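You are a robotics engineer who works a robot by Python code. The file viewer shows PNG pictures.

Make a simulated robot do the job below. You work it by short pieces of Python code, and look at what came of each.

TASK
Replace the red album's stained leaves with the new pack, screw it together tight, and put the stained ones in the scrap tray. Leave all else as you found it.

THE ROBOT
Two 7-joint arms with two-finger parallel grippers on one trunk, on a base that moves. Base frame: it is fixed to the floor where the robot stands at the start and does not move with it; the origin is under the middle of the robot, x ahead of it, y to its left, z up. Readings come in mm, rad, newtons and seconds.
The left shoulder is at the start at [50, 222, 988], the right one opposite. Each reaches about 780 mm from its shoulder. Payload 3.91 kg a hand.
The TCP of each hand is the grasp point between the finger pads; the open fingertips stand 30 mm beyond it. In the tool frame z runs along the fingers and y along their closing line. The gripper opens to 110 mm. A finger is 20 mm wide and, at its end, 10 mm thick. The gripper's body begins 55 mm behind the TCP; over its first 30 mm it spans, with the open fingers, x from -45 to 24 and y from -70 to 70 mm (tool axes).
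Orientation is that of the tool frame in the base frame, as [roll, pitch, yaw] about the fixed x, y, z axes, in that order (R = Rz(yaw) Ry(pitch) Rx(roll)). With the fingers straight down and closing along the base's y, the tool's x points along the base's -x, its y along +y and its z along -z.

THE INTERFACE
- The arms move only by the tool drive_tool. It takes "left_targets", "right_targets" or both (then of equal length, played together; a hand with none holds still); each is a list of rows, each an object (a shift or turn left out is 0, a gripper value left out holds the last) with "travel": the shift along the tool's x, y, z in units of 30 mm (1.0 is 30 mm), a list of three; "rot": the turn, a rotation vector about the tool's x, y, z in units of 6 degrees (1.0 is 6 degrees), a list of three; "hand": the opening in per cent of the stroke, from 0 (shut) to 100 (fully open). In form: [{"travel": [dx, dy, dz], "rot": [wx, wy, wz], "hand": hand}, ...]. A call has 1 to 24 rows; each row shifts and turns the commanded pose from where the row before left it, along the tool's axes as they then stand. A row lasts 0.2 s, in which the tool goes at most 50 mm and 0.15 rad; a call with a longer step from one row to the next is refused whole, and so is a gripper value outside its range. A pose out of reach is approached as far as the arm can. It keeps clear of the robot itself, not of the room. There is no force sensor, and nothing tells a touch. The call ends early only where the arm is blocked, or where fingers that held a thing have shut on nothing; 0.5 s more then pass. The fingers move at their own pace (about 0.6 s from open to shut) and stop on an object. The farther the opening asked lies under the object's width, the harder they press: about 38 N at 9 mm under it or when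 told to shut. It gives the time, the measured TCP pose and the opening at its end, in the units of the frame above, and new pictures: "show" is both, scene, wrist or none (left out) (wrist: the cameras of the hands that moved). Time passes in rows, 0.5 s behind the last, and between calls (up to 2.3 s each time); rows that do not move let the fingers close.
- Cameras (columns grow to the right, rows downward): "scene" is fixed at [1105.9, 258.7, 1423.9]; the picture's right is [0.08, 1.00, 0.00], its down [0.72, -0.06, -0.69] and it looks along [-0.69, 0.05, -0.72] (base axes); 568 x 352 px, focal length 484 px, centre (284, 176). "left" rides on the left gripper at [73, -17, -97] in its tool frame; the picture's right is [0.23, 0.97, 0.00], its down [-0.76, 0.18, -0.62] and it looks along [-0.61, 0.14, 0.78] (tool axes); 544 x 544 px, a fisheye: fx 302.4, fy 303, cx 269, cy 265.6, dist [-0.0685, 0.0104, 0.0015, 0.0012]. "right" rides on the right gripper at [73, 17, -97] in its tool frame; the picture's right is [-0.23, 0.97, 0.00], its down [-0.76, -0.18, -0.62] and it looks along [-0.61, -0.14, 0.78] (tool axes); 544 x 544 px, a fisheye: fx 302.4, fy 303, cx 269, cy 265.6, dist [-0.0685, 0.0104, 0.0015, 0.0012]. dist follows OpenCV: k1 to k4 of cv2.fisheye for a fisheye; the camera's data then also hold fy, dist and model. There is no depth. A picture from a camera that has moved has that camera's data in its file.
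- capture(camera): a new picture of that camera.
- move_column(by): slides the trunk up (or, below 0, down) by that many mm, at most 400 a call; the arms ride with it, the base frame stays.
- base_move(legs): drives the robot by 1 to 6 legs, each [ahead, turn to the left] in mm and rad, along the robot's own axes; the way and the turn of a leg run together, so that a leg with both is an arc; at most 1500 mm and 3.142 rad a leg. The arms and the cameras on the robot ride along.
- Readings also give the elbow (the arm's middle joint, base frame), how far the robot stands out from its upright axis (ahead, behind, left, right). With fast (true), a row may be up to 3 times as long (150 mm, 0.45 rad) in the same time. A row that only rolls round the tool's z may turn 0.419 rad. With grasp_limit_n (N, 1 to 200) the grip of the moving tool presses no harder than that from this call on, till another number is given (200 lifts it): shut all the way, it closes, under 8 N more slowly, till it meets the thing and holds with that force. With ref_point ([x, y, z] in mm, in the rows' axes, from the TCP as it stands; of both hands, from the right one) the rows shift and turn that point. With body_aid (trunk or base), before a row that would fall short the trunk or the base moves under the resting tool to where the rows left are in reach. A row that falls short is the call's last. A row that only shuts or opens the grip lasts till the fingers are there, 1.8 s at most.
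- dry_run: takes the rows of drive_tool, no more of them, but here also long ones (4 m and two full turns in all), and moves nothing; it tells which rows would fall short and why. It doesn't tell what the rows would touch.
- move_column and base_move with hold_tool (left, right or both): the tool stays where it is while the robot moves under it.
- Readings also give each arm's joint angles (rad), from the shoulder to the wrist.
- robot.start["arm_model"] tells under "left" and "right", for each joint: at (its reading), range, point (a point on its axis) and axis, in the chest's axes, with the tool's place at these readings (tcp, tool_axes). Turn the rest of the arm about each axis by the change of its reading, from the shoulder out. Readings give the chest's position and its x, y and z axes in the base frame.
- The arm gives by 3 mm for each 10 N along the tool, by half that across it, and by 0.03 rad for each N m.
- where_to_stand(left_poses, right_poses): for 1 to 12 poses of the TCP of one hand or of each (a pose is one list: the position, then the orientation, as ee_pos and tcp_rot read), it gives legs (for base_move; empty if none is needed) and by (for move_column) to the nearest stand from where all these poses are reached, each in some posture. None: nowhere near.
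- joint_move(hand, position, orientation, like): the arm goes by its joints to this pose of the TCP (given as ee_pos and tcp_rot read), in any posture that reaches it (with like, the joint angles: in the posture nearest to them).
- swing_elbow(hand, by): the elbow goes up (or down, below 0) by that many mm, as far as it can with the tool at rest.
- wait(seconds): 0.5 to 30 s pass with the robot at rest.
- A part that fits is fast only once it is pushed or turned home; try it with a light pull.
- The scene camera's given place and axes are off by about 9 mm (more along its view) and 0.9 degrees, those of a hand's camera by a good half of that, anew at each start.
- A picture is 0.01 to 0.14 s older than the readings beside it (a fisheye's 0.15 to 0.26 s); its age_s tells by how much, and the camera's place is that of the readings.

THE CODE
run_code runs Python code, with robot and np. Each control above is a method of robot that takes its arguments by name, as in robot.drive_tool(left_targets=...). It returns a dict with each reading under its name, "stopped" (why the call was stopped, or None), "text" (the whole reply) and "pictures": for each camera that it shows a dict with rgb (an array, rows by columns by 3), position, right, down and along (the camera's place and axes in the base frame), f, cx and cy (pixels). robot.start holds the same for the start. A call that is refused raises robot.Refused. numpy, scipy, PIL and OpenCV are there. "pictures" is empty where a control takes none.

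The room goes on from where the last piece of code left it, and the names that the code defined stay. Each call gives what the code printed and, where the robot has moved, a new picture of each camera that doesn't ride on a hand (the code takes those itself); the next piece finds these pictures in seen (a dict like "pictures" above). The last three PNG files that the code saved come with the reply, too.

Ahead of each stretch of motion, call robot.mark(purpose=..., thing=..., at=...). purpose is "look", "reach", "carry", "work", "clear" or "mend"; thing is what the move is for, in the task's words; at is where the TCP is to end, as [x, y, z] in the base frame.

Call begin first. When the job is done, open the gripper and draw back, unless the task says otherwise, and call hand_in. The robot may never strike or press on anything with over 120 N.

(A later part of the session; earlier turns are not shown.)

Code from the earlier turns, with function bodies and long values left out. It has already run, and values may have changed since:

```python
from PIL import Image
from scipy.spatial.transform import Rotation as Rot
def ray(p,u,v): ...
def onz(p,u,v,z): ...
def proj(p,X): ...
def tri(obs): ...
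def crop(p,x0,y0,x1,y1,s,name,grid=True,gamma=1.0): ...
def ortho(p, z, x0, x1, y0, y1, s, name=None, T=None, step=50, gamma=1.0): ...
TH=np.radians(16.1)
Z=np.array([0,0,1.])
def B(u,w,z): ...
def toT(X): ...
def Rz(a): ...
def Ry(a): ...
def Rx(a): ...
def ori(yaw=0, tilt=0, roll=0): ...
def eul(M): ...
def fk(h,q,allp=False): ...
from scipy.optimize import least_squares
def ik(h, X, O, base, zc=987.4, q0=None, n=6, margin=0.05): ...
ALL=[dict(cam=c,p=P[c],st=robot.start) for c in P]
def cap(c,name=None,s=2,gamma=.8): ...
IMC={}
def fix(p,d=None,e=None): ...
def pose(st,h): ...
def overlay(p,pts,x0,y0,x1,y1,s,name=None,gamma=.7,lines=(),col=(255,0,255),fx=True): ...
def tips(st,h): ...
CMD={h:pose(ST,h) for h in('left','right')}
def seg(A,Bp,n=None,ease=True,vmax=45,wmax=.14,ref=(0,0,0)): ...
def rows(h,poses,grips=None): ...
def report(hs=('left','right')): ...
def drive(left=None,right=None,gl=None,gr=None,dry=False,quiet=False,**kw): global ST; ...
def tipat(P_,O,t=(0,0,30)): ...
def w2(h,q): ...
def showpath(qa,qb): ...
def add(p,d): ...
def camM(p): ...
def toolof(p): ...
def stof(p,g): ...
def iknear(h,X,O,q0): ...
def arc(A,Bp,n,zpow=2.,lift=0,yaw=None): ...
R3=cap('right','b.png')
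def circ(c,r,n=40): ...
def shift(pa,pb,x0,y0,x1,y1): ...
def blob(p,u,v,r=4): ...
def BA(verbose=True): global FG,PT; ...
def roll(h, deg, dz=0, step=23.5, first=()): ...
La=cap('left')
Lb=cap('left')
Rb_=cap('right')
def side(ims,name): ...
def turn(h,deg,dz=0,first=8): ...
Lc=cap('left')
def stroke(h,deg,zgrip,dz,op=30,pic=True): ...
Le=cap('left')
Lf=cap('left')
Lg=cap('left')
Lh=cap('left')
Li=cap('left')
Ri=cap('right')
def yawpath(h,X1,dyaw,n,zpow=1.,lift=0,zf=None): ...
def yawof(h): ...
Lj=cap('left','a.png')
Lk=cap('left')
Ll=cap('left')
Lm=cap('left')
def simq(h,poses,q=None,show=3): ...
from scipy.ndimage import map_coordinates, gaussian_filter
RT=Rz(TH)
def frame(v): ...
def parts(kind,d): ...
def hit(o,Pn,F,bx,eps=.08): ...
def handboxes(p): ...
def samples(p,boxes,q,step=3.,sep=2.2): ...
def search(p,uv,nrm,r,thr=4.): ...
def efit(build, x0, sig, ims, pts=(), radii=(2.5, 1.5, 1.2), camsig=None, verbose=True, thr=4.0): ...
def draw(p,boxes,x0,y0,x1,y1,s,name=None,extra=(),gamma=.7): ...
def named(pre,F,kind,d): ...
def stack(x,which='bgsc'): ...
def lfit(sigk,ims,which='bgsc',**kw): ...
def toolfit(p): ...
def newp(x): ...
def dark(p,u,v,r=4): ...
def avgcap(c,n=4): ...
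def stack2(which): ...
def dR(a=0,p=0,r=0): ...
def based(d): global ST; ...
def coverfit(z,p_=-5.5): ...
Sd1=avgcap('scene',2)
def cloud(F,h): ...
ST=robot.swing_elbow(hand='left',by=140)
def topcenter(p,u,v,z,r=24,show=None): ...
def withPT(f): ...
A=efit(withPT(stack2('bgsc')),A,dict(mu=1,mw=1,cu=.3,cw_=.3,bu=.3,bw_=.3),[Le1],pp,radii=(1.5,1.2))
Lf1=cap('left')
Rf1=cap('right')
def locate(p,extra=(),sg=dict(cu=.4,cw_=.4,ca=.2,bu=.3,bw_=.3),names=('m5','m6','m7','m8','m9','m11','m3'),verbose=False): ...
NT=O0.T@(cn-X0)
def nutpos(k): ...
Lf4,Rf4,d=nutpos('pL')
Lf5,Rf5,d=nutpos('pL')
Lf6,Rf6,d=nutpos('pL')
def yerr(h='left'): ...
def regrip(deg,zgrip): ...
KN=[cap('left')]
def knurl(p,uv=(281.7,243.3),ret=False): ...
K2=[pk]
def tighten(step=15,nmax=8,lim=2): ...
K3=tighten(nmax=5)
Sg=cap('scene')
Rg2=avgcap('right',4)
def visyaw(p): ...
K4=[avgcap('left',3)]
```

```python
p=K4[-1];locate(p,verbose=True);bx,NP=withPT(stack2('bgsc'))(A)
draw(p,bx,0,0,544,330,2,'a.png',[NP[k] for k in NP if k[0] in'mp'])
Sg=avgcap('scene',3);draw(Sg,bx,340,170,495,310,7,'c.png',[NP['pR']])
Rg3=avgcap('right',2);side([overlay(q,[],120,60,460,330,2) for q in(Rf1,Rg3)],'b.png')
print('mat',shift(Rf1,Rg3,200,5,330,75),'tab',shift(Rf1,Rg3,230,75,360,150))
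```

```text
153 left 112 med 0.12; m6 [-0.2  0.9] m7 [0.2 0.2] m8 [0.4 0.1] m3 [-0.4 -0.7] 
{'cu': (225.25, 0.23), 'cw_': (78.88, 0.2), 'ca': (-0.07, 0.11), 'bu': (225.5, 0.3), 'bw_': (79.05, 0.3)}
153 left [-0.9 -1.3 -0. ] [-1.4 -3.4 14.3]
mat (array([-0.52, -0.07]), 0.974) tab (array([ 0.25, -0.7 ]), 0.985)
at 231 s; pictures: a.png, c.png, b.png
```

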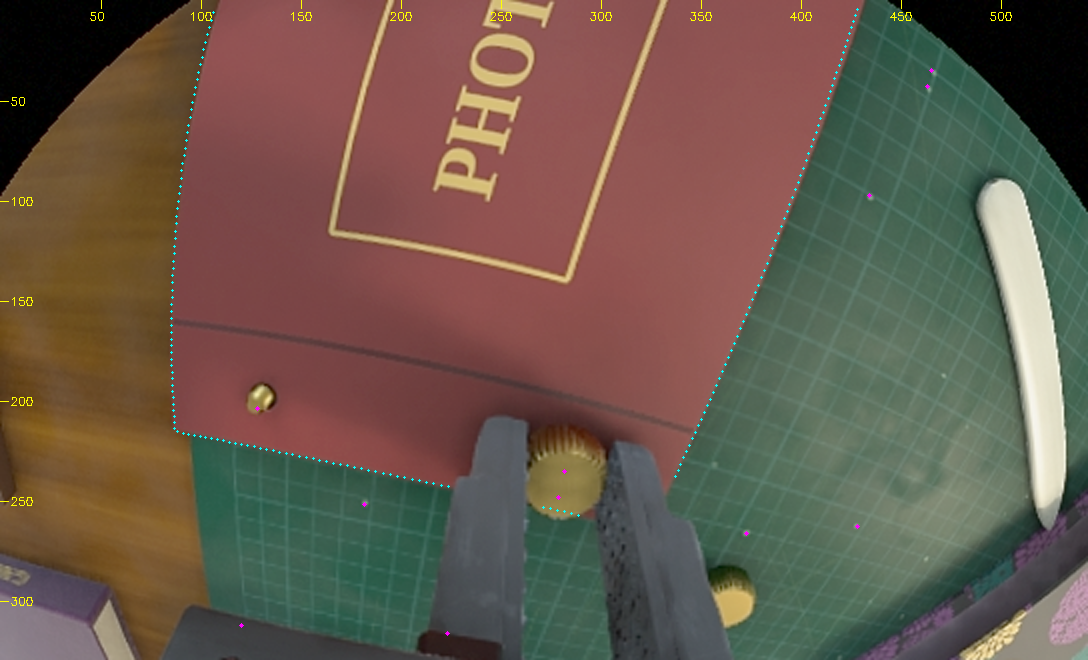

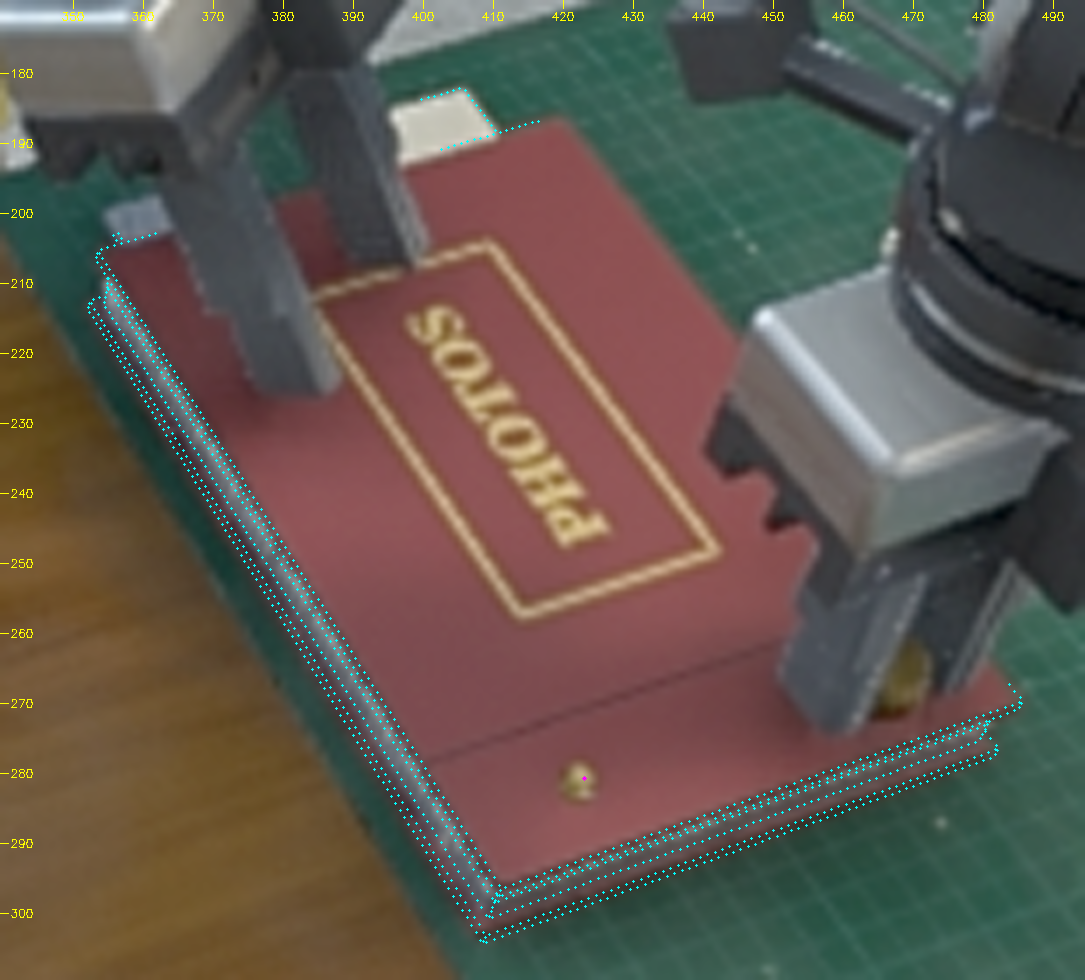

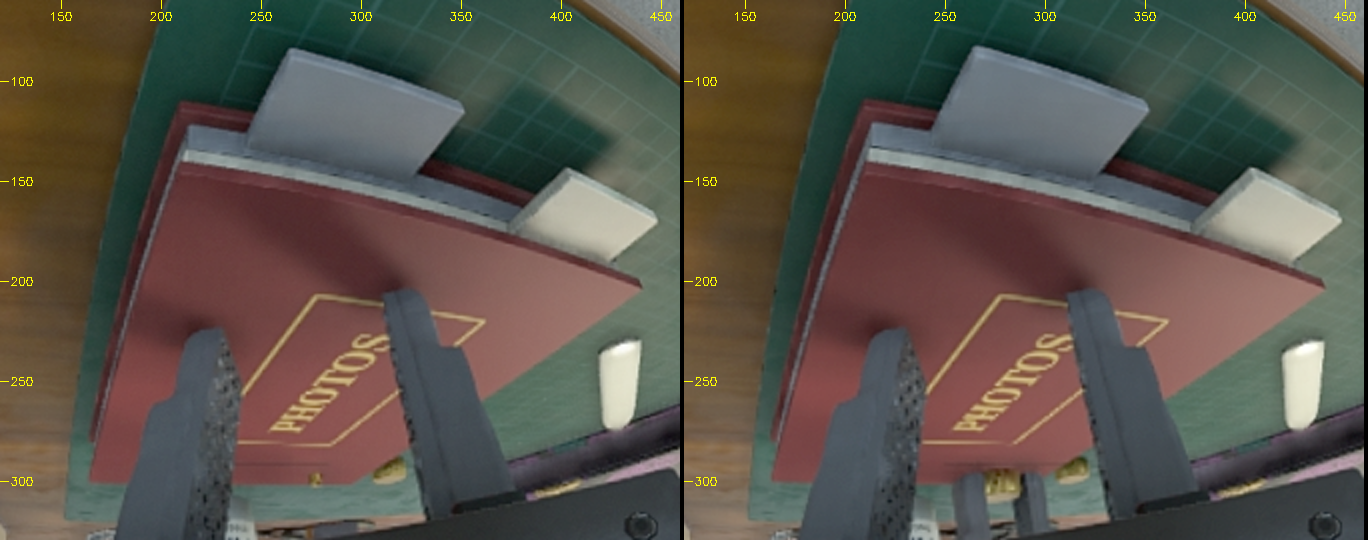

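```python
def matfit(p):
    IMC.pop(p['id'],None);NPm=withPT(stack2('bgsc'))(A);bxs=NPm[0]+handboxes(p);q=fix(p);Pn=[];uvs=[]
    for n in [k for k in PT if k[0]=='m']:
        if n in('m1','m2'): continue
        uv=proj(q,NPm[1][n])[0]
        if not(12<uv[0]<530 and 12<uv[1]<320) or any(hit(q['position'],NPm[1][n][None]+.3*Z,F,b_+[[-4],[4]])[0] for F,b_ in bxs): continue
        u0,v0=int(uv[0]),int(uv[1]);a=gaussian_filter(p['rgb'][v0-8:v0+9,u0-8:u0+9,0].astype(float),.8);j=np.unravel_index(a.argmax(),a.shape)
        if a.max()-np.median(a)>12: Pn.append(NPm[1][n]);uvs.append(blob(p,u0-8+j[1],v0-8+j[0],3))
    sc=np.r_[2,2,2,.015,.015,.015]
    s=least_squares(lambda z:np.r_[(proj(fix(p,e=z*sc),Pn)-uvs).ravel()/.3,z],np.zeros(6),loss='soft_l1');IMC[p['id']]=s.x*sc
    X,O=toolfit(p);X0,O0=pose(ALL[p['id']]['st'],'left');Ot=Rz(-TH)@O
    return len(Pn),round(np.degrees(np.arctan2(-Ot[0,1],Ot[1,1])),2),(RT.T@Rot.from_matrix(O@O0.T).as_rotvec()*1e3).round(1),toT(X),round(s.cost,1)
pn=cap('left')
for nm,l in dict(early=[La,Lb,Lc,Li],place=[Lf4,Lf5,Lf6],KN=KN,K2=K2,K3=K3,K4=K4,now=[pn]).items():
    print(nm)
    for p in l: print('  ',matfit(p))
print(ST['clock'],yawof('left'))
```

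```text
early
   (6, np.float64(154.87), array([-0.8,  1.7, -2.6]), array([224.4, 118.2, 798.7]), np.float64(0.7))
   (5, np.float64(-165.85), array([ 27. ,  16. , -13.9]), array([228.9, 116.6, 790.1]), np.float64(111.2))
   (3, np.float64(109.92), array([  0.9, -57.3,  -2.6]), array([226.3, 119. , 796.8]), np.float64(53.1))
   (5, np.float64(23.27), array([ 2.5, -6.8, 19.6]), array([222.5, 119.2, 825.8]), np.float64(3.1))
place
   (5, np.float64(106.7), array([ 1.3,  2.2, -3.4]), array([225.4, 118.1, 803.5]), np.float64(0.8))
   (6, np.float64(157.19), array([ 2.3, -2.6, 34.9]), array([225.4, 118. , 801.8]), np.float64(3.1))
   (6, np.float64(154.7), array([-0.4, -0.2,  0.5]), array([225.6, 118.2, 802.2]), np.float64(1.1))
KN
   (5, np.float64(107.15), array([ 1.6,  1.9, -0.5]), array([225.3, 117.2, 798.8]), np.float64(1.1))
   (4, np.float64(47.18), array([-2.7, -1.9,  5.9]), array([223.9, 118.2, 798.4]), np.float64(0.8))
   (2, np.float64(-10.02), array([-27.5,  -0. ,  58.6]), array([224.1, 122.1, 798.4]), np.float64(4.0))
   (5, np.float64(-70.31), array([-3.8, -0.5, 48.4]), array([225.5, 119.6, 798.3]), np.float64(4.3))
   (2, np.float64(-128.77), array([ 6.9, 27.5, 74.4]), array([228.1, 119.7, 800.6]), np.float64(6.7))
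   (7, np.float64(166.93), array([-3. , -0.5, -2.2]), array([226. , 118.1, 797.9]), np.float64(0.5))
K2
   (7, np.float64(166.93), array([-3. , -0.3, -2.2]), array([226.1, 118.1, 797.9]), np.float64(0.4))
   (7, np.float64(166.06), array([ 0.1, -0.7, 30.7]), array([225.9, 118. , 797.7]), np.float64(2.4))
   (6, np.float64(160.76), array([0.5, 0.2, 0.1]), array([226. , 118. , 797.9]), np.float64(0.9))
   (6, np.float64(159.45), array([ 1.4, -0.9, 31.4]), array([225.5, 118.3, 797.8]), np.float64(3.0))
K3
   (5, np.float64(82.1), array([-0.4, -1.7, -2.7]), array([224.4, 118. , 799.5]), np.float64(1.2))
   (3, np.float64(69.02), array([40.1, 46. , 28.5]), array([228.2, 117.7, 806.1]), np.float64(21.6))
   (3, np.float64(53.23), array([38.1, 23.6, 13.1]), array([226.4, 117.6, 805.9]), np.float64(21.3))
   (3, np.float64(37.77), array([19.5, 23.8,  4.7]), array([224.5, 120.7, 805.5]), np.float64(21.6))
   (4, np.float64(22.26), array([ 0.2, -4.3,  4. ]), array([223.7, 118.3, 798.7]), np.float64(0.6))
   (3, np.float64(9.98), array([ -4.4, -11.4,  45.5]), array([223.5, 119.1, 798.7]), np.float64(3.3))
K4
   (3, np.float64(9.98), array([ -4.4, -11.4,  45.6]), array([223.5, 119.1, 798.7]), np.float64(3.3))
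   (4, np.float64(6.32), array([-5.8, -8.7, 30.7]), array([223.6, 118.9, 798.7]), np.float64(2.2))
   (4, np.float64(2.64), array([-0.1, -5. , 18.5]), array([224.1, 118.5, 798.5]), np.float64(1.3))
now
   (4, np.float64(2.64), array([-0. , -4.9, 18.5]), array([224.2, 118.5, 798.5]), np.float64(1.3))
231.2 1.1000000000000734
at 231 s; pictures: none, as the robot has not moved
```

```python
side([overlay(p,[],262,278,302,322,8,gamma=.8) for p in(Ri,Rf1,R3,Rg3)],'a.png')
def prof(p,u0,u1,v0,v1): return p['rgb'][v0:v1,u0:u1].astype(float).mean(1)
def edgev(p,u0,u1,v0,v1,f):
    a=prof(p,u0,u1,v0,v1);g=np.abs(np.diff(f(a)));g=np.clip(g-.25*g.max(),0,None);return round(v0+.5+(g*np.arange(len(g))).sum()/g.sum(),2)
rg=lambda a:(a[:,0]-a[:,1])/(a[:,0]+a[:,1])
for n_,p in dict(R3=R3,Ri=Ri,Rf1=Rf1,Rb=Rb_,Rg2=Rg2,Rg3=Rg3).items():
    print(n_,'cover far edge',edgev(p,242,252,297,306,rg),'mat far edge',edgev(p,305,312,312,321,rg),'top',edgev(p,276,280,308,315,rg))
# post height in left pictures
for n_,p,uv in(('Lk',Lk,None),):pass
side([overlay(Lk,[],140,238,168,266,14),overlay(KN[-1],[],408,221,436,249,14),overlay(Lj,[],128,240,156,268,14)],'b.png')
```

```text
R3 cover far edge 301.9 mat far edge 317.8 top 311.46
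Ri cover far edge 301.7 mat far edge 317.44 top 311.07
Rf1 cover far edge 302.01 mat far edge 317.44 top 310.03
Rb cover far edge 301.85 mat far edge 317.65 top 311.41
Rg2 cover far edge 301.68 mat far edge 317.48 top 311.05
Rg3 cover far edge 301.71 mat far edge 317.47 top 311.09
at 231 s; pictures: a.png, b.png
```

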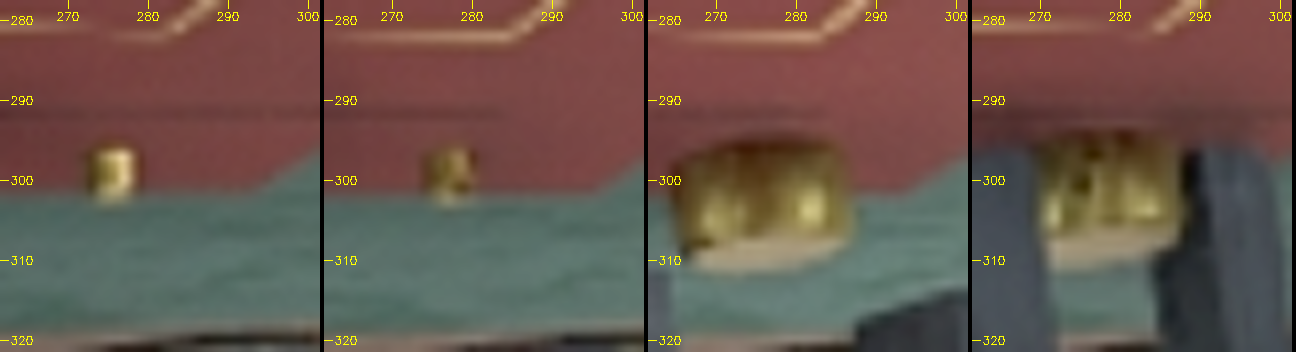

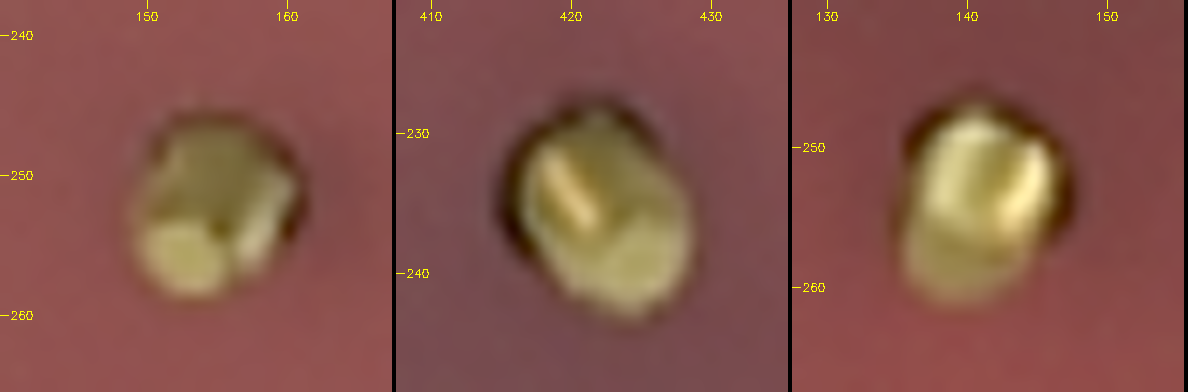

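```python
rs=[]
for e in ALL:
    if e['cam']!='right' or 'left_ee_pos' not in e['st']: continue
    X,O=pose(e['st'],'left');t=toT(X)
    if abs(t[0]-224)<4 and abs(t[1]-118)<4:
        Ot=Rz(-TH)@O;y=np.degrees(np.arctan2(-Ot[0,1],Ot[1,1]))
        if abs(y-108)>20 and t[2]<815: rs.append((e['p'],round(y)))
print([(p['id'],y) for p,y in rs])
ims=[overlay(p,[],268,288,294,320,9,gamma=.8) for p,y in rs]
k=(len(ims)+2)//3
rowsI=[np.hstack(ims[i:i+k]+[np.zeros_like(ims[0])]*(k-len(ims[i:i+k]))) for i in range(0,len(ims),k)]
Image.fromarray(np.vstack(rowsI)).save('a.png')
for p,y in rs:
    du=0 if p['id']<60 else 1
    a=prof(p,279+du,283+du,303,319);yl=a[:,0]-a[:,2];m=yl[:3].mean();lo=yl[-2:].mean()
    print(p['id'],y,'cover',edgev(p,242,252,297,306,rg),'mat',edgev(p,305,312,312,321,rg),'top',edgev(p,279+du,283+du,308,318,rg),prof(p,279+du,283+du,305,316)[:,0].round().astype(int).tolist())
```

```text
[(10, 165), (13, 155), (15, -165), (19, 155), (23, 155), (27, 155), (31, 155), (119, 155), (121, 155), (124, 155), (127, 155), (130, 155), (150, 7), (155, 2)]
10 165 cover 301.9 mat 317.8 top 310.93 [148, 141, 141, 150, 148, 126, 101, 82, 80, 82, 84]
13 155 cover 301.87 mat 317.67 top 310.41 [113, 89, 64, 43, 42, 36, 28, 22, 22, 24, 24]
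15 -165 cover 301.85 mat 317.65 top 311.05 [143, 133, 134, 149, 147, 126, 102, 82, 79, 81, 84]
19 155 cover 301.82 mat 317.6 top 312.24 [158, 141, 126, 120, 122, 118, 92, 38, 32, 33, 37]
23 155 cover 301.6 mat 317.48 top 313.07 [159, 156, 146, 126, 110, 106, 98, 74, 42, 32, 34]
27 155 cover 301.58 mat 317.47 top 313.55 [128, 134, 130, 119, 110, 111, 112, 105, 50, 32, 33]
31 155 cover 301.49 mat 317.45 top 314.75 [141, 152, 156, 152, 132, 114, 102, 102, 87, 53, 25]
119 155 cover 301.85 mat 317.48 top 313.09 [137, 148, 150, 146, 130, 78, 37, 36, 33, 27, 22]
121 155 cover 301.9 mat 317.51 top 312.89 [120, 133, 147, 160, 134, 77, 36, 34, 33, 27, 23]
124 155 cover 301.95 mat 317.55 top 313.05 [136, 136, 132, 114, 64, 51, 59, 69, 37, 22, 20]
127 155 cover 301.87 mat 317.48 top 312.26 [144, 146, 131, 94, 60, 50, 44, 27, 18, 15, 16]
130 155 cover 301.87 mat 317.44 top 311.93 [145, 128, 104, 81, 81, 74, 54, 24, 22, 22, 23]
150 7 cover 301.68 mat 317.48 top 310.35 [114, 132, 150, 150, 140, 108, 83, 78, 81, 83, 84]
155 2 cover 301.71 mat 317.47 top 310.38 [111, 120, 134, 135, 126, 98, 74, 71, 74, 78, 78]
at 231 s; pictures: a.png
```

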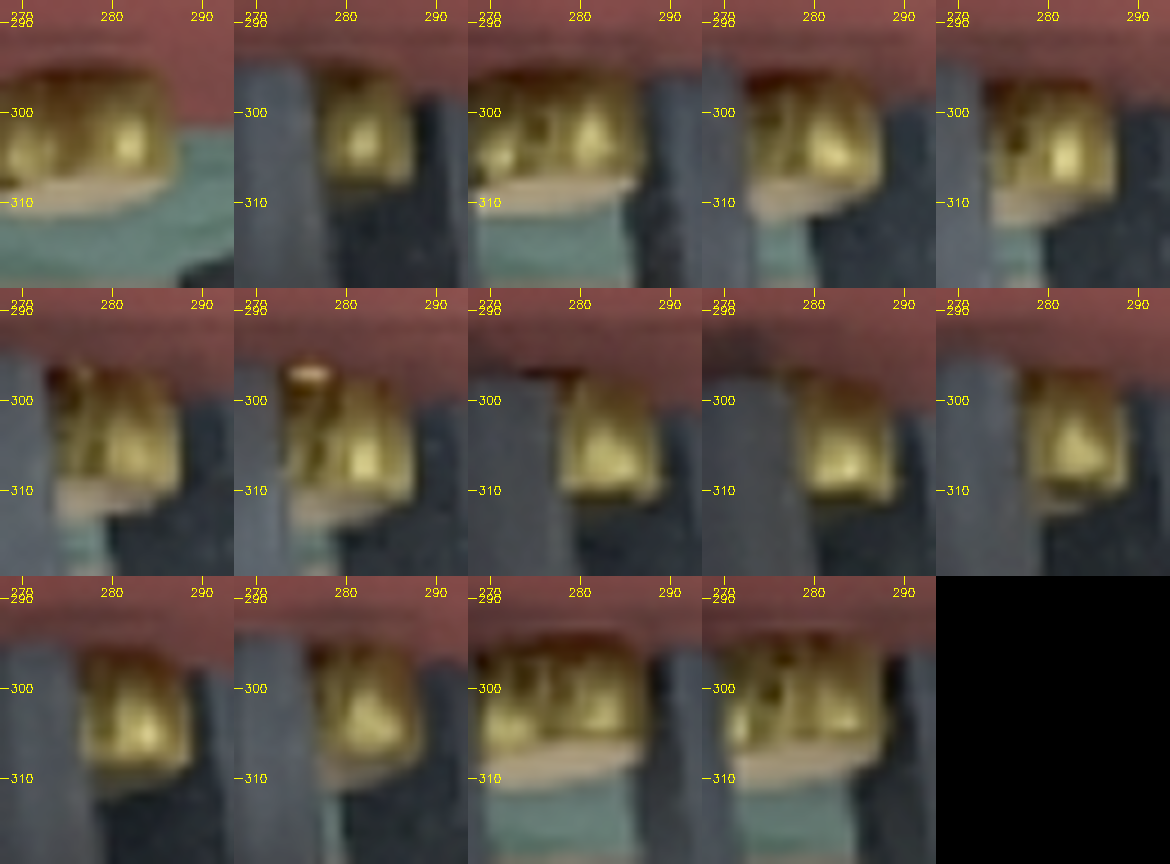

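```python
def settle(t=.5):
    global ST
    ST=robot.wait(seconds=t)
def probe(uv=(281.7,241.8)):
    p=avgcap('left',2);m=matfit(p);print('cmd yaw',round(yawof('left'),2),'vis',m[1],'n',m[0],'cost',m[4],'lag vis',round(np.radians((m[1]-yawof('left')+180)%360-180)*1e3,1),'read',round(yerr(),1),'grip',ST['left_grip_width'],knurl(p,uv));return p
settle();K5=[probe()]
for i in range(3):
    X,O=CMD['left'];drive([(X,O@Rz(np.radians(t))) for t in(8,20,32,44,55)],quiet=True);settle();K5.append(probe())
    if yerr()>14: break
Rg4=avgcap('right',3);print(edgev(Rg4,242,252,297,306,rg),edgev(Rg4,305,312,312,321,rg),edgev(Rg4,280,284,308,318,rg))
side([overlay(p,[],255,205,310,262,5) for p in K5],'a.png');side([overlay(p,[],262,278,302,322,8,gamma=.8) for p in(R3,Rg3,Rg4)],'b.png');report()
```

```text
cmd yaw 1.1 vis 1.37 n 4 cost 0.3 lag vis 4.7 read 4.4 grip 20.4 (34, np.float64(5.2), np.float64(-1.28))
cmd yaw -53.9 vis -53.83 n 3 cost 0.1 lag vis 1.2 read 1.1 grip 20.8 (32, np.float64(1.0), np.float64(2.96))
cmd yaw -108.9 vis -108.74 n 6 cost 0.8 lag vis 2.8 read 3.1 grip 20.3 (32, np.float64(1.1), np.float64(3.12))
cmd yaw -163.9 vis -164.06 n 7 cost 1.3 lag vis -2.8 read -2.0 grip 21.3 (32, np.float64(1.5), np.float64(1.54))
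301.74 317.57 310.31
left T [223.8 118.5 798.4] err [-0.4  0.7  1. ] rerr(mrad) [-1. -7. -2.] grip 21.3 q [1.464, 0.531, -1.414, 1.412, 1.459, -1.655, -1.986]
right T [ 75.6  47.  798.1] err [1.1 0.9 4.9] rerr(mrad) [ 5. -7. -4.] grip 40.3 q [1.611, 0.195, -1.705, 2.032, -2.112, 1.279, -1.808]
at 237 s; pictures: scene, a.png, b.png
```

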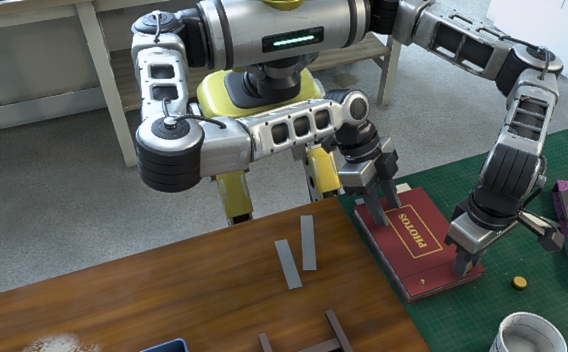

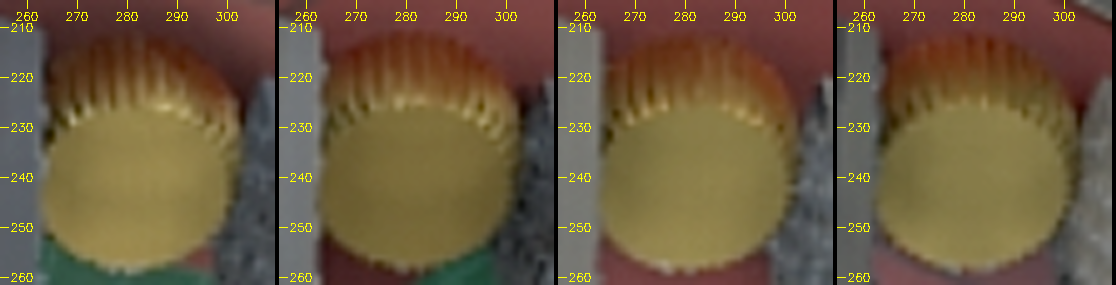

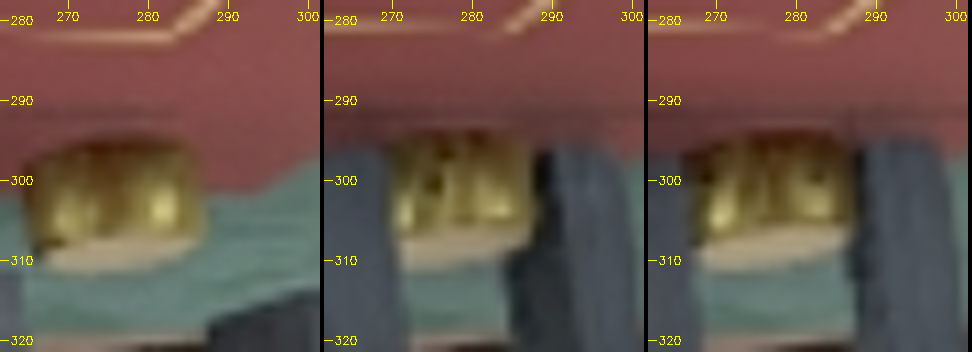

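```python
X,O=CMD['left']
drive([(X+1.5*Z,O),(X+2.5*Z,O),(X+2.5*Z,O)]);Rp_=avgcap('right',2);p1=probe()
robot.mark(purpose='clear',thing="red album's left screw",at=list(X+25*Z))
drive([(X+2.5*Z,O)]*2,gl=34);p2=probe((281.5,238.5))
drive([(X+12*Z,O@Rz(-.07)),(X+26*Z,O@Rz(-.21))]);Rg5=avgcap('right',4)
for p in(R3,Rp_,Rg5): print(edgev(p,242,252,297,306,rg),edgev(p,305,312,312,321,rg),edgev(p,274+(p is not R3),278+(p is not R3),308,316,rg))
side([overlay(p,[],255,200,310,262,7) for p in (K5[-1],p1,p2)],'a.png');side([overlay(p,[],258,278,298,322,10,gamma=.8) for p in(R3,Rp_,Rg5)],'b.png')
```

```text
left T [223.8 118.6 798.5] err [-0.5  0.8 -1.4] rerr(mrad) [ 1. -7.  0.] grip 21.3 q [1.464, 0.531, -1.414, 1.414, 1.459, -1.655, -1.984]
cmd yaw -163.9 vis -164.06 n 7 cost 1.2 lag vis -2.8 read 0.0 grip 21.3 (32, np.float64(1.5), np.float64(1.51))
left T [222.7 116.9 800.1] err [-1.6 -0.8  0.2] rerr(mrad) [ 0. -6.  1.] grip 33.9 q [1.47, 0.531, -1.412, 1.414, 1.463, -1.66, -1.984]
cmd yaw -163.9 vis -164.03 n 7 cost 1.6 lag vis -2.3 read 1.0 grip 33.9 (32, np.float64(0.4), np.float64(-0.53))
left T [223.4 117.3 823.9] err [-0.9 -0.4  0.5] rerr(mrad) [ 3. -6.  2.] grip 33.9 q [1.499, 0.527, -1.382, 1.412, 1.478, -1.709, -1.77]
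301.9 317.8 311.58
301.89 317.64 311.41
301.85 317.53 311.02
at 240 s; pictures: scene, a.png, b.png
```

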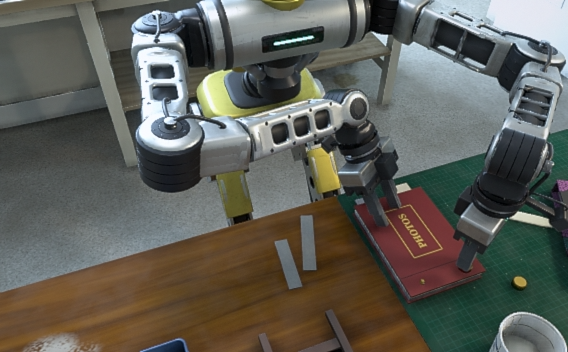

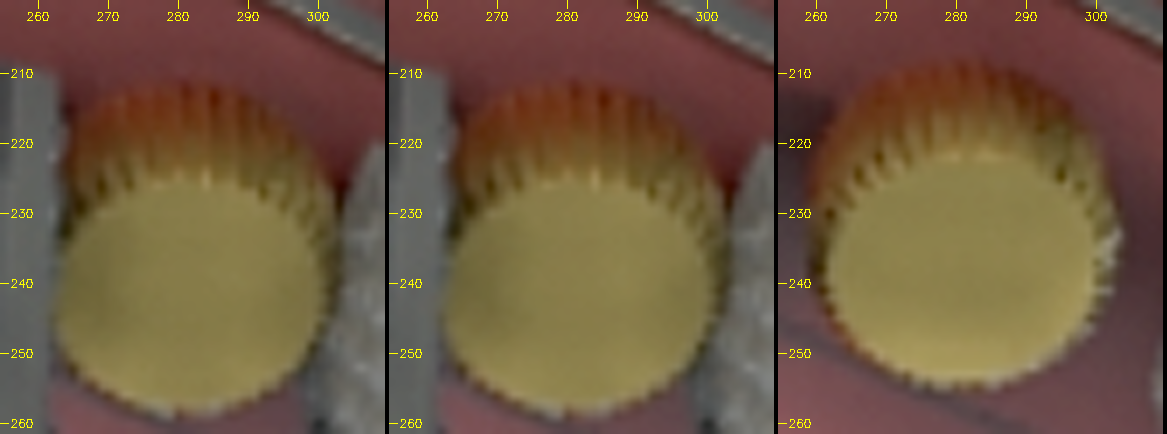

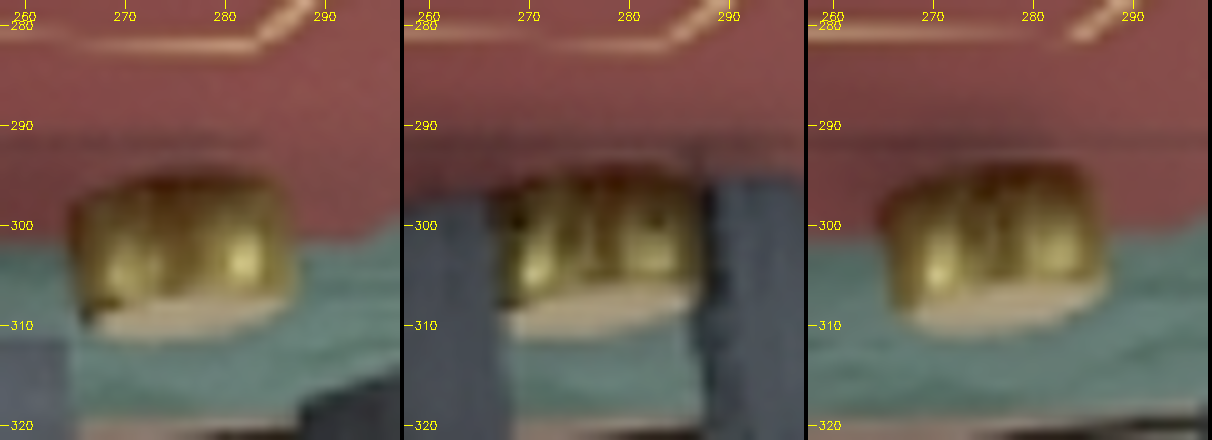

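```python
robot.mark(purpose='reach',thing="red album's right screw",at=list(B(272.2,196.3,774)))
X,O=CMD['left'];pre=[(X,O@Rz(-np.radians(t))) for t in np.arange(1,7)*23.]
save=CMD['left'];CMD['left']=pre[-1];p=pre+yawpath('left',B(272.2,196.3,800),103-yawof('left'),15,zpow=3);CMD['left']=save
drive(p+[p[-1]]*2)
Lg1=cap('left');print(matfit(Lg1));X,O=toolfit(Lg1);uv=proj(fix(Lg1),B(273.7,196.5,752.8))[0]
c_,r_=topcenter(Lg1,*uv,752.8);ax=X+O@[0,0,X[2]-752.8];print(toT(c_),r_,toT(ax),toT(c_)-toT(ax))
overlay(Lg1,[ax],200,120,380,290,5,'a.png',lines=[circ(c_,r_)]);
```

```text
left T [271.1 196.9 801.3] err [-1.1  0.6  1.3] rerr(mrad) [-2. -2. -1.] grip 33.9 q [1.403, 0.553, -1.258, 1.147, 1.346, -1.71, 2.356]
(5, np.float64(102.82), array([-0.5, -1.8, -2. ]), array([272.8, 196.3, 801.7]), np.float64(0.7))
[273.3 196.5 752.8] 9.24 [273.  196.2 752.8] [0.3 0.3 0. ]
at 244 s; pictures: scene, a.png
```

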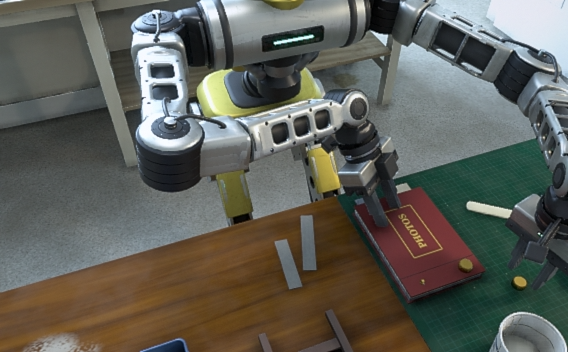

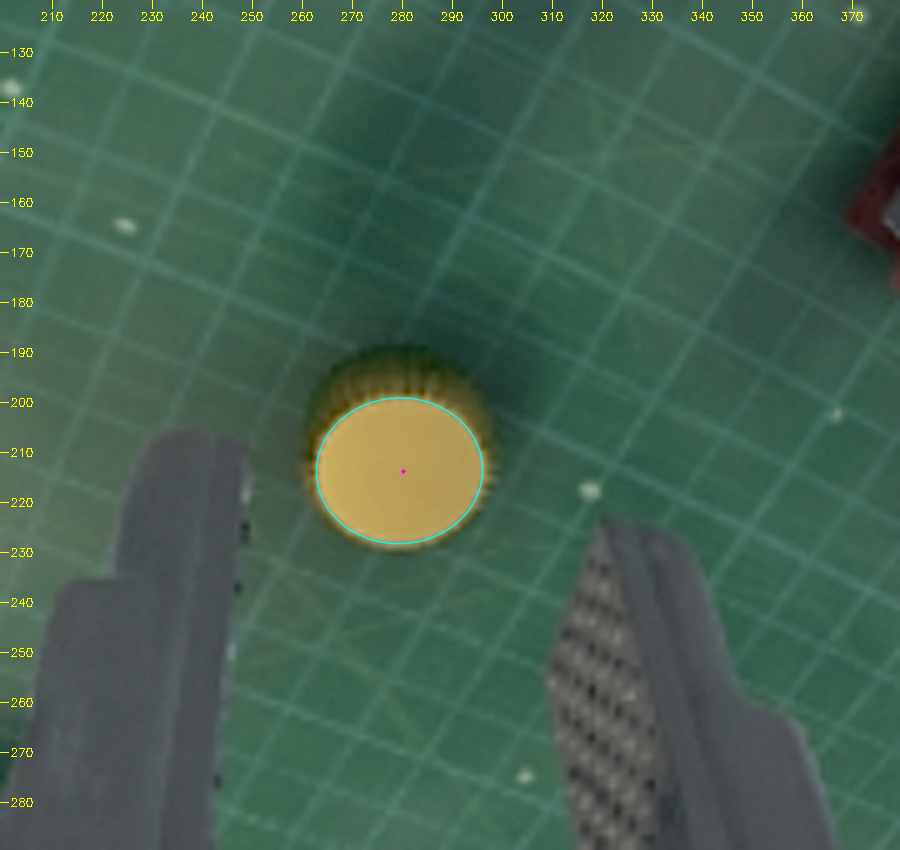

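```python
O_=ori(103);X1=B(272.4,196.5,774)
drive([(B(272.3,196.4,790),O_),(B(272.4,196.5,779),O_),(X1,O_),(X1,O_),(X1,O_)],gl=[30,30,30,30,0])
Lg2=cap('left');print(matfit(Lg2))
robot.mark(purpose='carry',thing="red album's right screw",at=list(B(224.8,38.2,802)))
O_=ori(104)
drive([(B(*v),O_) for v in((272.4,196.5,786),(271,192,808),(265,172,822),(254,136,826),(242,96,826),(231,60,825),(226,42,821),(224.8,38.2,813),(224.8,38.2,807),(224.8,38.2,804.5),(224.8,38.2,804.5))],quiet=True)
settle();report(['left'])
Lg3=cap('left');print(matfit(Lg3));matfit(p2)
NP=stack(A)[1];uv=proj(fix(p2),NP['pR'])[0].astype(int)
side([overlay(Lg2,[],250,200,315,270,6),overlay(Lg3,[],250,200,315,270,6),overlay(p2,[NP['pR']],uv[0]-15,uv[1]-18,uv[0]+15,uv[1]+12,14)],'a.png')
```

```text
left T [271.7 196.2 774.9] err [-0.7 -0.3  0.9] rerr(mrad) [-2. -2. -1.] grip 20.3 q [1.358, 0.55, -1.265, 1.14, 1.323, -1.663, 2.351]
(5, np.float64(102.78), array([ 2.1, -2.5, -2.7]), array([273.2, 196. , 775.1]), np.float64(1.1))
left T [221.9  37.8 806.3] err [-2.9 -0.4  1.8] rerr(mrad) [ 1. -4. -1.] grip 20.6 q [1.4, 0.297, -1.281, 1.299, 1.342, -1.752, 2.775]
(4, np.float64(103.67), array([-4.7,  3.3, -5.3]), array([224.4,  37.7, 807.1]), np.float64(0.8))
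at 249 s; pictures: scene, a.png
```

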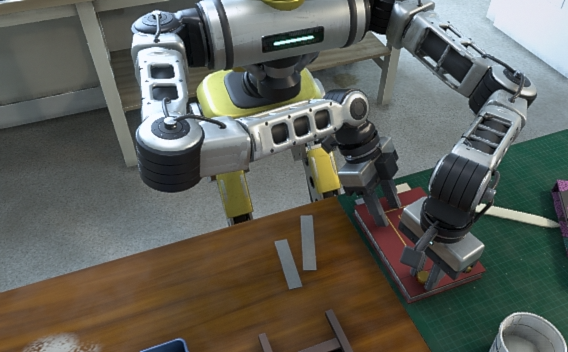

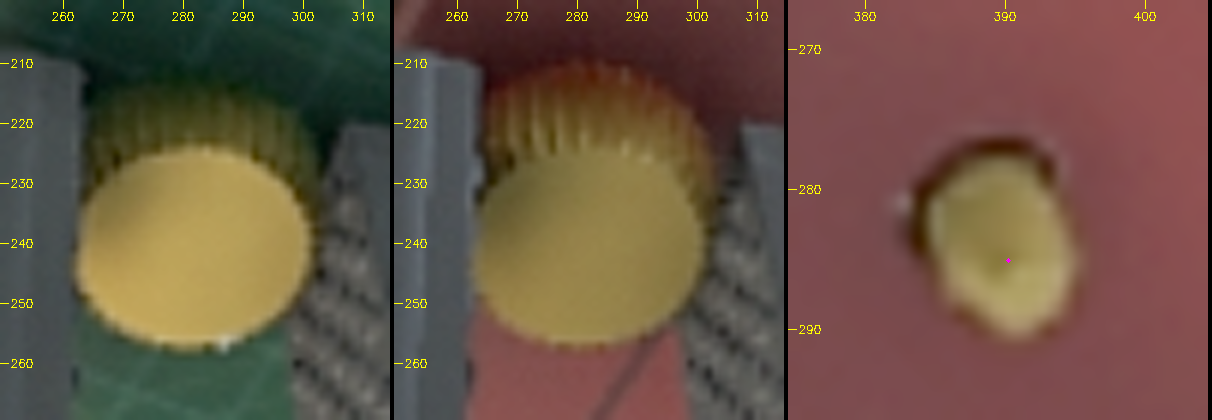

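```python
def specks(p):
    NPm=withPT(stack2('bgsc'))(A);bxs=NPm[0]+handboxes(p);q=fix(p);out=[]
    for n in [k for k in PT if k[0]=='m']:
        uv=proj(q,NPm[1][n])[0]
        if not(12<uv[0]<530 and 12<uv[1]<320) or any(hit(q['position'],NPm[1][n][None]+.3*Z,F,b_+[[-4],[4]])[0] for F,b_ in bxs): continue
        u0,v0=int(uv[0]),int(uv[1]);a=gaussian_filter(p['rgb'][v0-3:v0+4,u0-3:u0+4,0].astype(float),.8);j=np.unravel_index(a.argmax(),a.shape)
        if a.max()-np.median(a)>10: out.append((p,n)+blob(p,u0-3+j[1],v0-3+j[0],3))
    return out
for p in(K5[0],Lf4): matfit(p)
pp=specks(p2)+specks(K5[0])+specks(Lg3)+[(p2,'pR',391,287)]
Ax=efit(withPT(stack2('bgsc')),A,dict(cu=1,cw_=1,ca=.3,bu=1,bw_=1,ba=.2,gu=1,gw_=1,su=1,sw_=1,ph=.5),[p2,K5[0],Lg3],pp,radii=(1.5,1.2,1.2))
bx,NP=stack(Ax);X,O=toolfit(Lg3);NT2=NT+[.3,0,.1];nb=X+O@(NT2+[0,0,10.8]);print('nut',toT(nb),'post',toT(NP['pR']))
ims=[]
for p in(p2,K5[0],Lf4):
    uv=proj(fix(p),NP['pR'])[0].astype(int);ims.append(overlay(p,[NP['pR']],uv[0]-15,uv[1]-15,uv[0]+15,uv[1]+15,12))
side(ims,'a.png');draw(Lg3,bx,150,110,420,300,4,'b.png');
```

```text
164 left 118 med 0.19; 157 left 110 med 0.08; 168 left 63 med 0.16; m3 [0.  0.4] m5 [-0.2  0.1] m6 [0.1 0.3] m7 [-0.3 -0.1] m8 [-0.2 -0.3] m9 [0.2 0.1] m10 [0.5 0.4] m1 [-0.1 -0.1] m2 [-0.3 -0. ] m3 [0.2 0.1] m6 [-0.1  0.5] m7 [0.2 0.4] m8 [0.1 0.3] m5 [-0.2  0.4] m6 [0.  0.2] m9 [-0.1 -0.2] m10 [ 0.3 -0.7] pR [-0.3 -0.2] 
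{'cu': (225.54, 0.15), 'cw_': (78.5, 0.18), 'ca': (0.17, 0.1), 'bu': (225.24, 0.35), 'bw_': (78.54, 0.2), 'ba': (0.43, 0.18), 'gu': (225.59, 0.16), 'gw_': (77.94, 0.3), 'su': (225.44, 1.0), 'sw_': (78.41, 1.0), 'ph': (28.6, 0.36)}
164 left [1.1 0.1 1.2] [ 2.9 -2.4  2. ]
157 left [-1.2 -0.7 -1. ] [ 2.5 -0.3  2.4]
168 left [ 0.7 -2.1  0.4] [-1.5 -1.1  1.1]
nut [224.5  38.  773.1] post [225.5  38.5 770.7]
at 249 s; pictures: a.png, b.png
```

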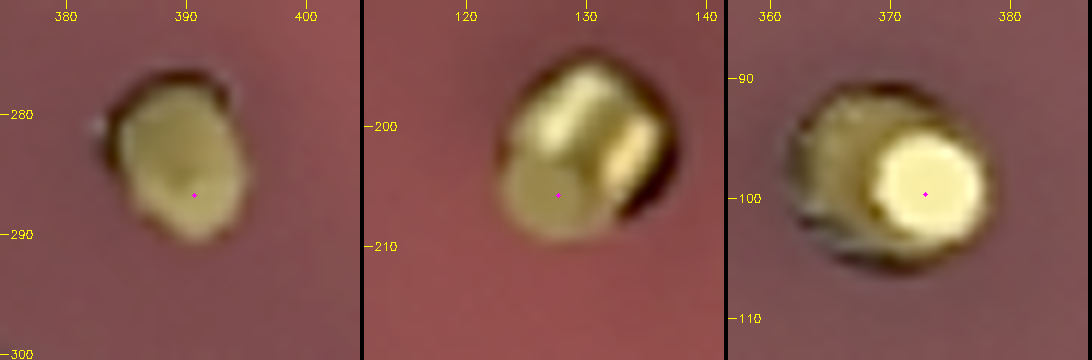

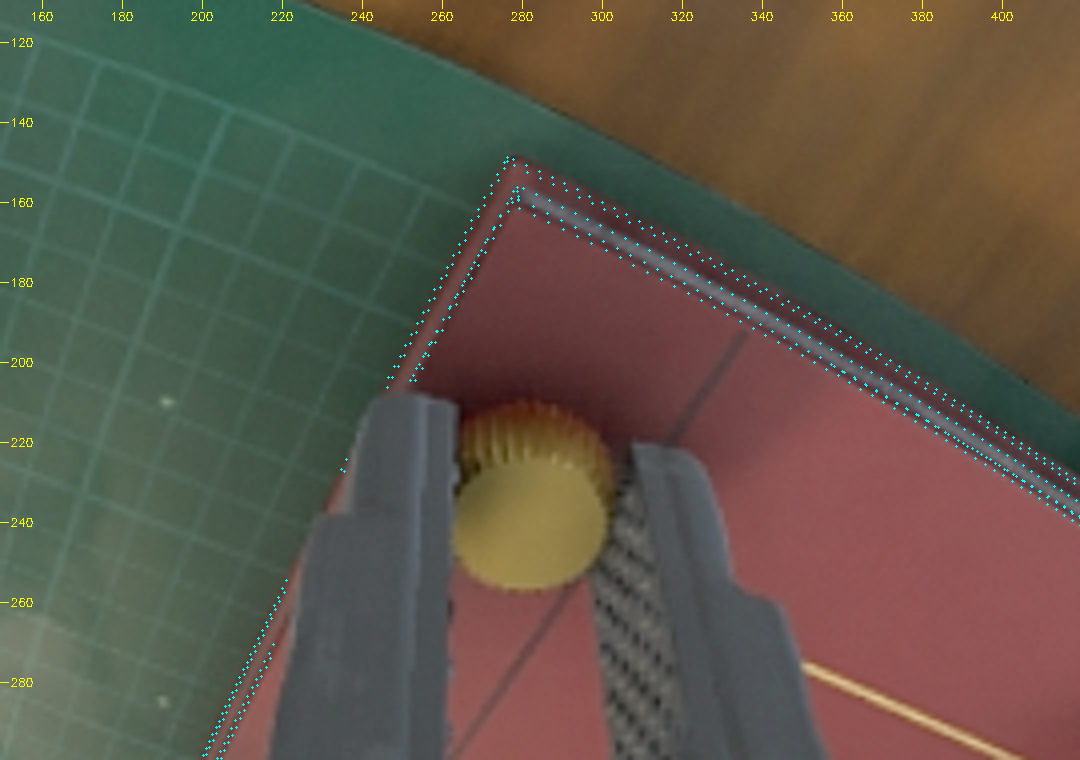

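```python
A=Ax;NT=NT2;c=np.array([225.7,38.7])
drive([(B(*c,z),O_) for z in(803.5,802,800.5,799,798.5,798.5)])
Lg4,Rg_,d=nutpos('pR')
assert np.abs(d[:2]).max()<1.0
robot.mark(purpose='work',thing="red album's right screw",at=list(CMD['left'][0]))
X,O=CMD['left']
drive([(X,O@Rz(np.radians(t))) for t in np.r_[6,16,30,np.linspace(48,316,13)]])
X,O=CMD['left']
drive([(X+[0,0,2.5],O),(X+[0,0,4.3],O),(X+[0,0,4.3],O)])
Lg6,Rg_,d=nutpos('pR')
overlay(Lg6,[],100,150,400,300,3,'a.png');
```

```text
left T [224.   38.4 801.8] err [-1.7 -0.3  3.3] rerr(mrad) [ 3. -4. -3.] grip 20.6 q [1.396, 0.293, -1.281, 1.29, 1.339, -1.747, 2.768]
tool [225.6  38.  802.4] nut-post [ 0.1 -0.1 -1.3] [ 0.4 -3.5 -0.8]
left T [223.9  37.9 801.4] err [-1.8 -0.8  2.9] rerr(mrad) [-1. -3. -1.] grip 20.6 q [1.522, 0.318, -1.485, 1.293, 1.506, -1.621, -2.724]
left T [223.9  38.  801.5] err [-1.8 -0.7 -1.3] rerr(mrad) [-1. -3. -1.] grip 20.6 q [1.524, 0.319, -1.485, 1.297, 1.506, -1.623, -2.721]
tool [225.5  38.  801.7] nut-post [-0.2 -0.4 -2. ] [-2.7 -4.2 -2.2]
at 254 s; pictures: scene, a.png
```

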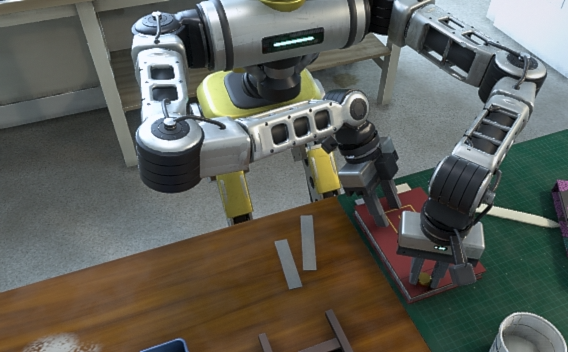

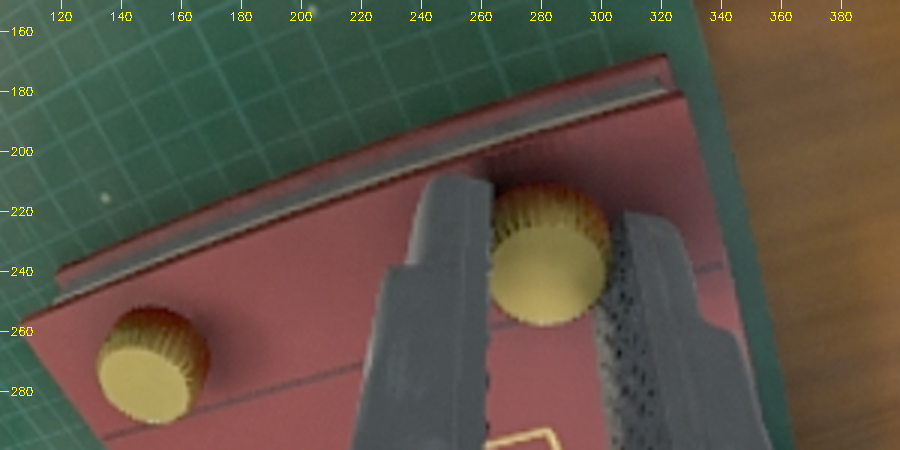

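```python
for zg in(799.0,798.2,797.5): stroke('left',-316,zg,-.7)
regrip(316,796.8)
X,O=CMD['left'];X=X-.4*Z
drive([(X,O@Rz(np.radians(t))) for t in np.r_[8,np.linspace(28,200,9)]])
drive([(X,O@Rz(np.radians(t))) for t in np.linspace(212,316,10)])
settle();pa=probe()
overlay(pa,[],100,150,400,300,3,'a.png');
```

```text
left T [224.8  38.2 799.4] err [-0.9 -0.5  1.1] rerr(mrad) [ 1. -4.  3.] grip 20.7 q [1.504, 0.316, -1.47, 1.292, 1.485, -1.628, -2.724]
left T [224.4  38.5 798.3] err [-1.3 -0.2  0.8] rerr(mrad) [-2. -4. -1.] grip 20.8 q [1.501, 0.314, -1.473, 1.288, 1.482, -1.623, -2.728]
left T [223.2  38.2 798.2] err [-2.5 -0.5  1.4] rerr(mrad) [-4. -3. -0.] grip 20.8 q [1.506, 0.319, -1.482, 1.293, 1.491, -1.616, -2.724]
left T [225.3  37.5 797.4] err [-0.4 -1.2  0.6] rerr(mrad) [ 4. -3.  2.] grip 20.5 q [1.412, 0.297, -1.326, 1.286, 1.363, -1.716, 2.777]
left T [225.1  37.8 797. ] err [-0.6 -0.9  0.6] rerr(mrad) [ 1. -6.  2.] grip 20.7 q [1.491, 0.314, -1.459, 1.29, 1.47, -1.632, -0.7]
left T [225.2  38.  796.7] err [-0.5 -0.7  0.3] rerr(mrad) [-0. -7.  5.] grip 20.7 q [1.51, 0.319, -1.496, 1.293, 1.496, -1.604, -2.721]
cmd yaw 148.0 vis 147.83 n 5 cost 0.9 lag vis -3.0 read -2.5 grip 20.7 (38, np.float64(2.8), np.float64(-2.92))
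at 288 s; pictures: scene, a.png
```

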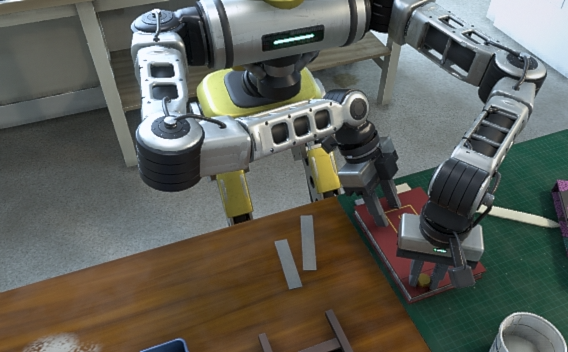

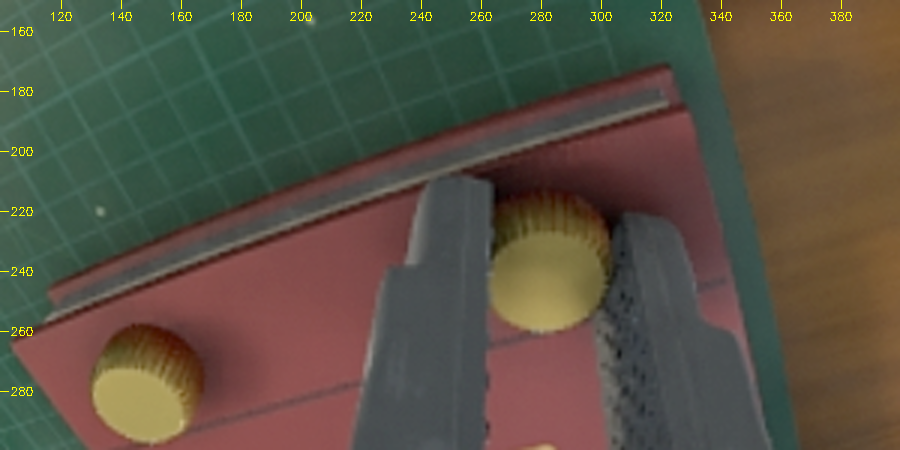

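```python
regrip(200,796.5)
K6=[probe()]
for i in range(3):
    X,O=CMD['left'];drive([(X,O@Rz(np.radians(t))) for t in(6,16,27,38,49,58)],quiet=True);print('unsettled',round(yerr(),1));settle();K6.append(probe())
def nuth(p,k,uv):
    matfit(p);x=efit(withPT(stack2('bgsc')),A,dict(cu=.3,cw_=.3),[p],specks(p),radii=(1.5,1.2),verbose=False);q=fix(p);o,d=ray(q,*uv);P_=stack(A)[1][k]
    t=((P_-o)[:2]@d[:2])/(d[:2]@d[:2]);return toT(o+t*d)
side([overlay(p,[],255,205,310,265,5) for p in [pa]+K6],'a.png');report()
```

```text
left T [225.3  38.  796.8] err [-0.4 -0.7  0.3] rerr(mrad) [-1. -4.  0.] grip 20.9 q [1.454, 0.311, -1.396, 1.29, 1.422, -1.669, 0.757]
cmd yaw -12.0 vis -12.06 n 3 cost 0.7 lag vis -1.0 read 0.0 grip 20.9 (36, np.float64(2.9), np.float64(-3.54))
unsettled 4.1
cmd yaw -70.0 vis -70.02 n 5 cost 0.7 lag vis -0.3 read 0.1 grip 20.7 (34, np.float64(3.4), np.float64(-3.55))
unsettled 8.4
cmd yaw -128.0 vis -127.86 n 5 cost 0.8 lag vis 2.4 read 4.4 grip 20.7 (36, np.float64(2.3), np.float64(3.02))
unsettled 2.7
cmd yaw 174.0 vis 173.92 n 6 cost 0.7 lag vis -1.4 read -0.3 grip 20.6 (32, np.float64(4.4), np.float64(-2.38))
left T [225.5  37.8 796.8] err [-0.2 -0.9  0.3] rerr(mrad) [-1. -4. -0.] grip 20.6 q [1.497, 0.314, -1.47, 1.288, 1.48, -1.625, -2.274]
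right T [ 75.9  46.9 797.9] err [1.4 0.8 4.7] rerr(mrad) [ 9. -5. -3.] grip 40.3 q [1.609, 0.195, -1.709, 2.032, -2.115, 1.276, -1.805]
at 297 s; pictures: scene, a.png
```

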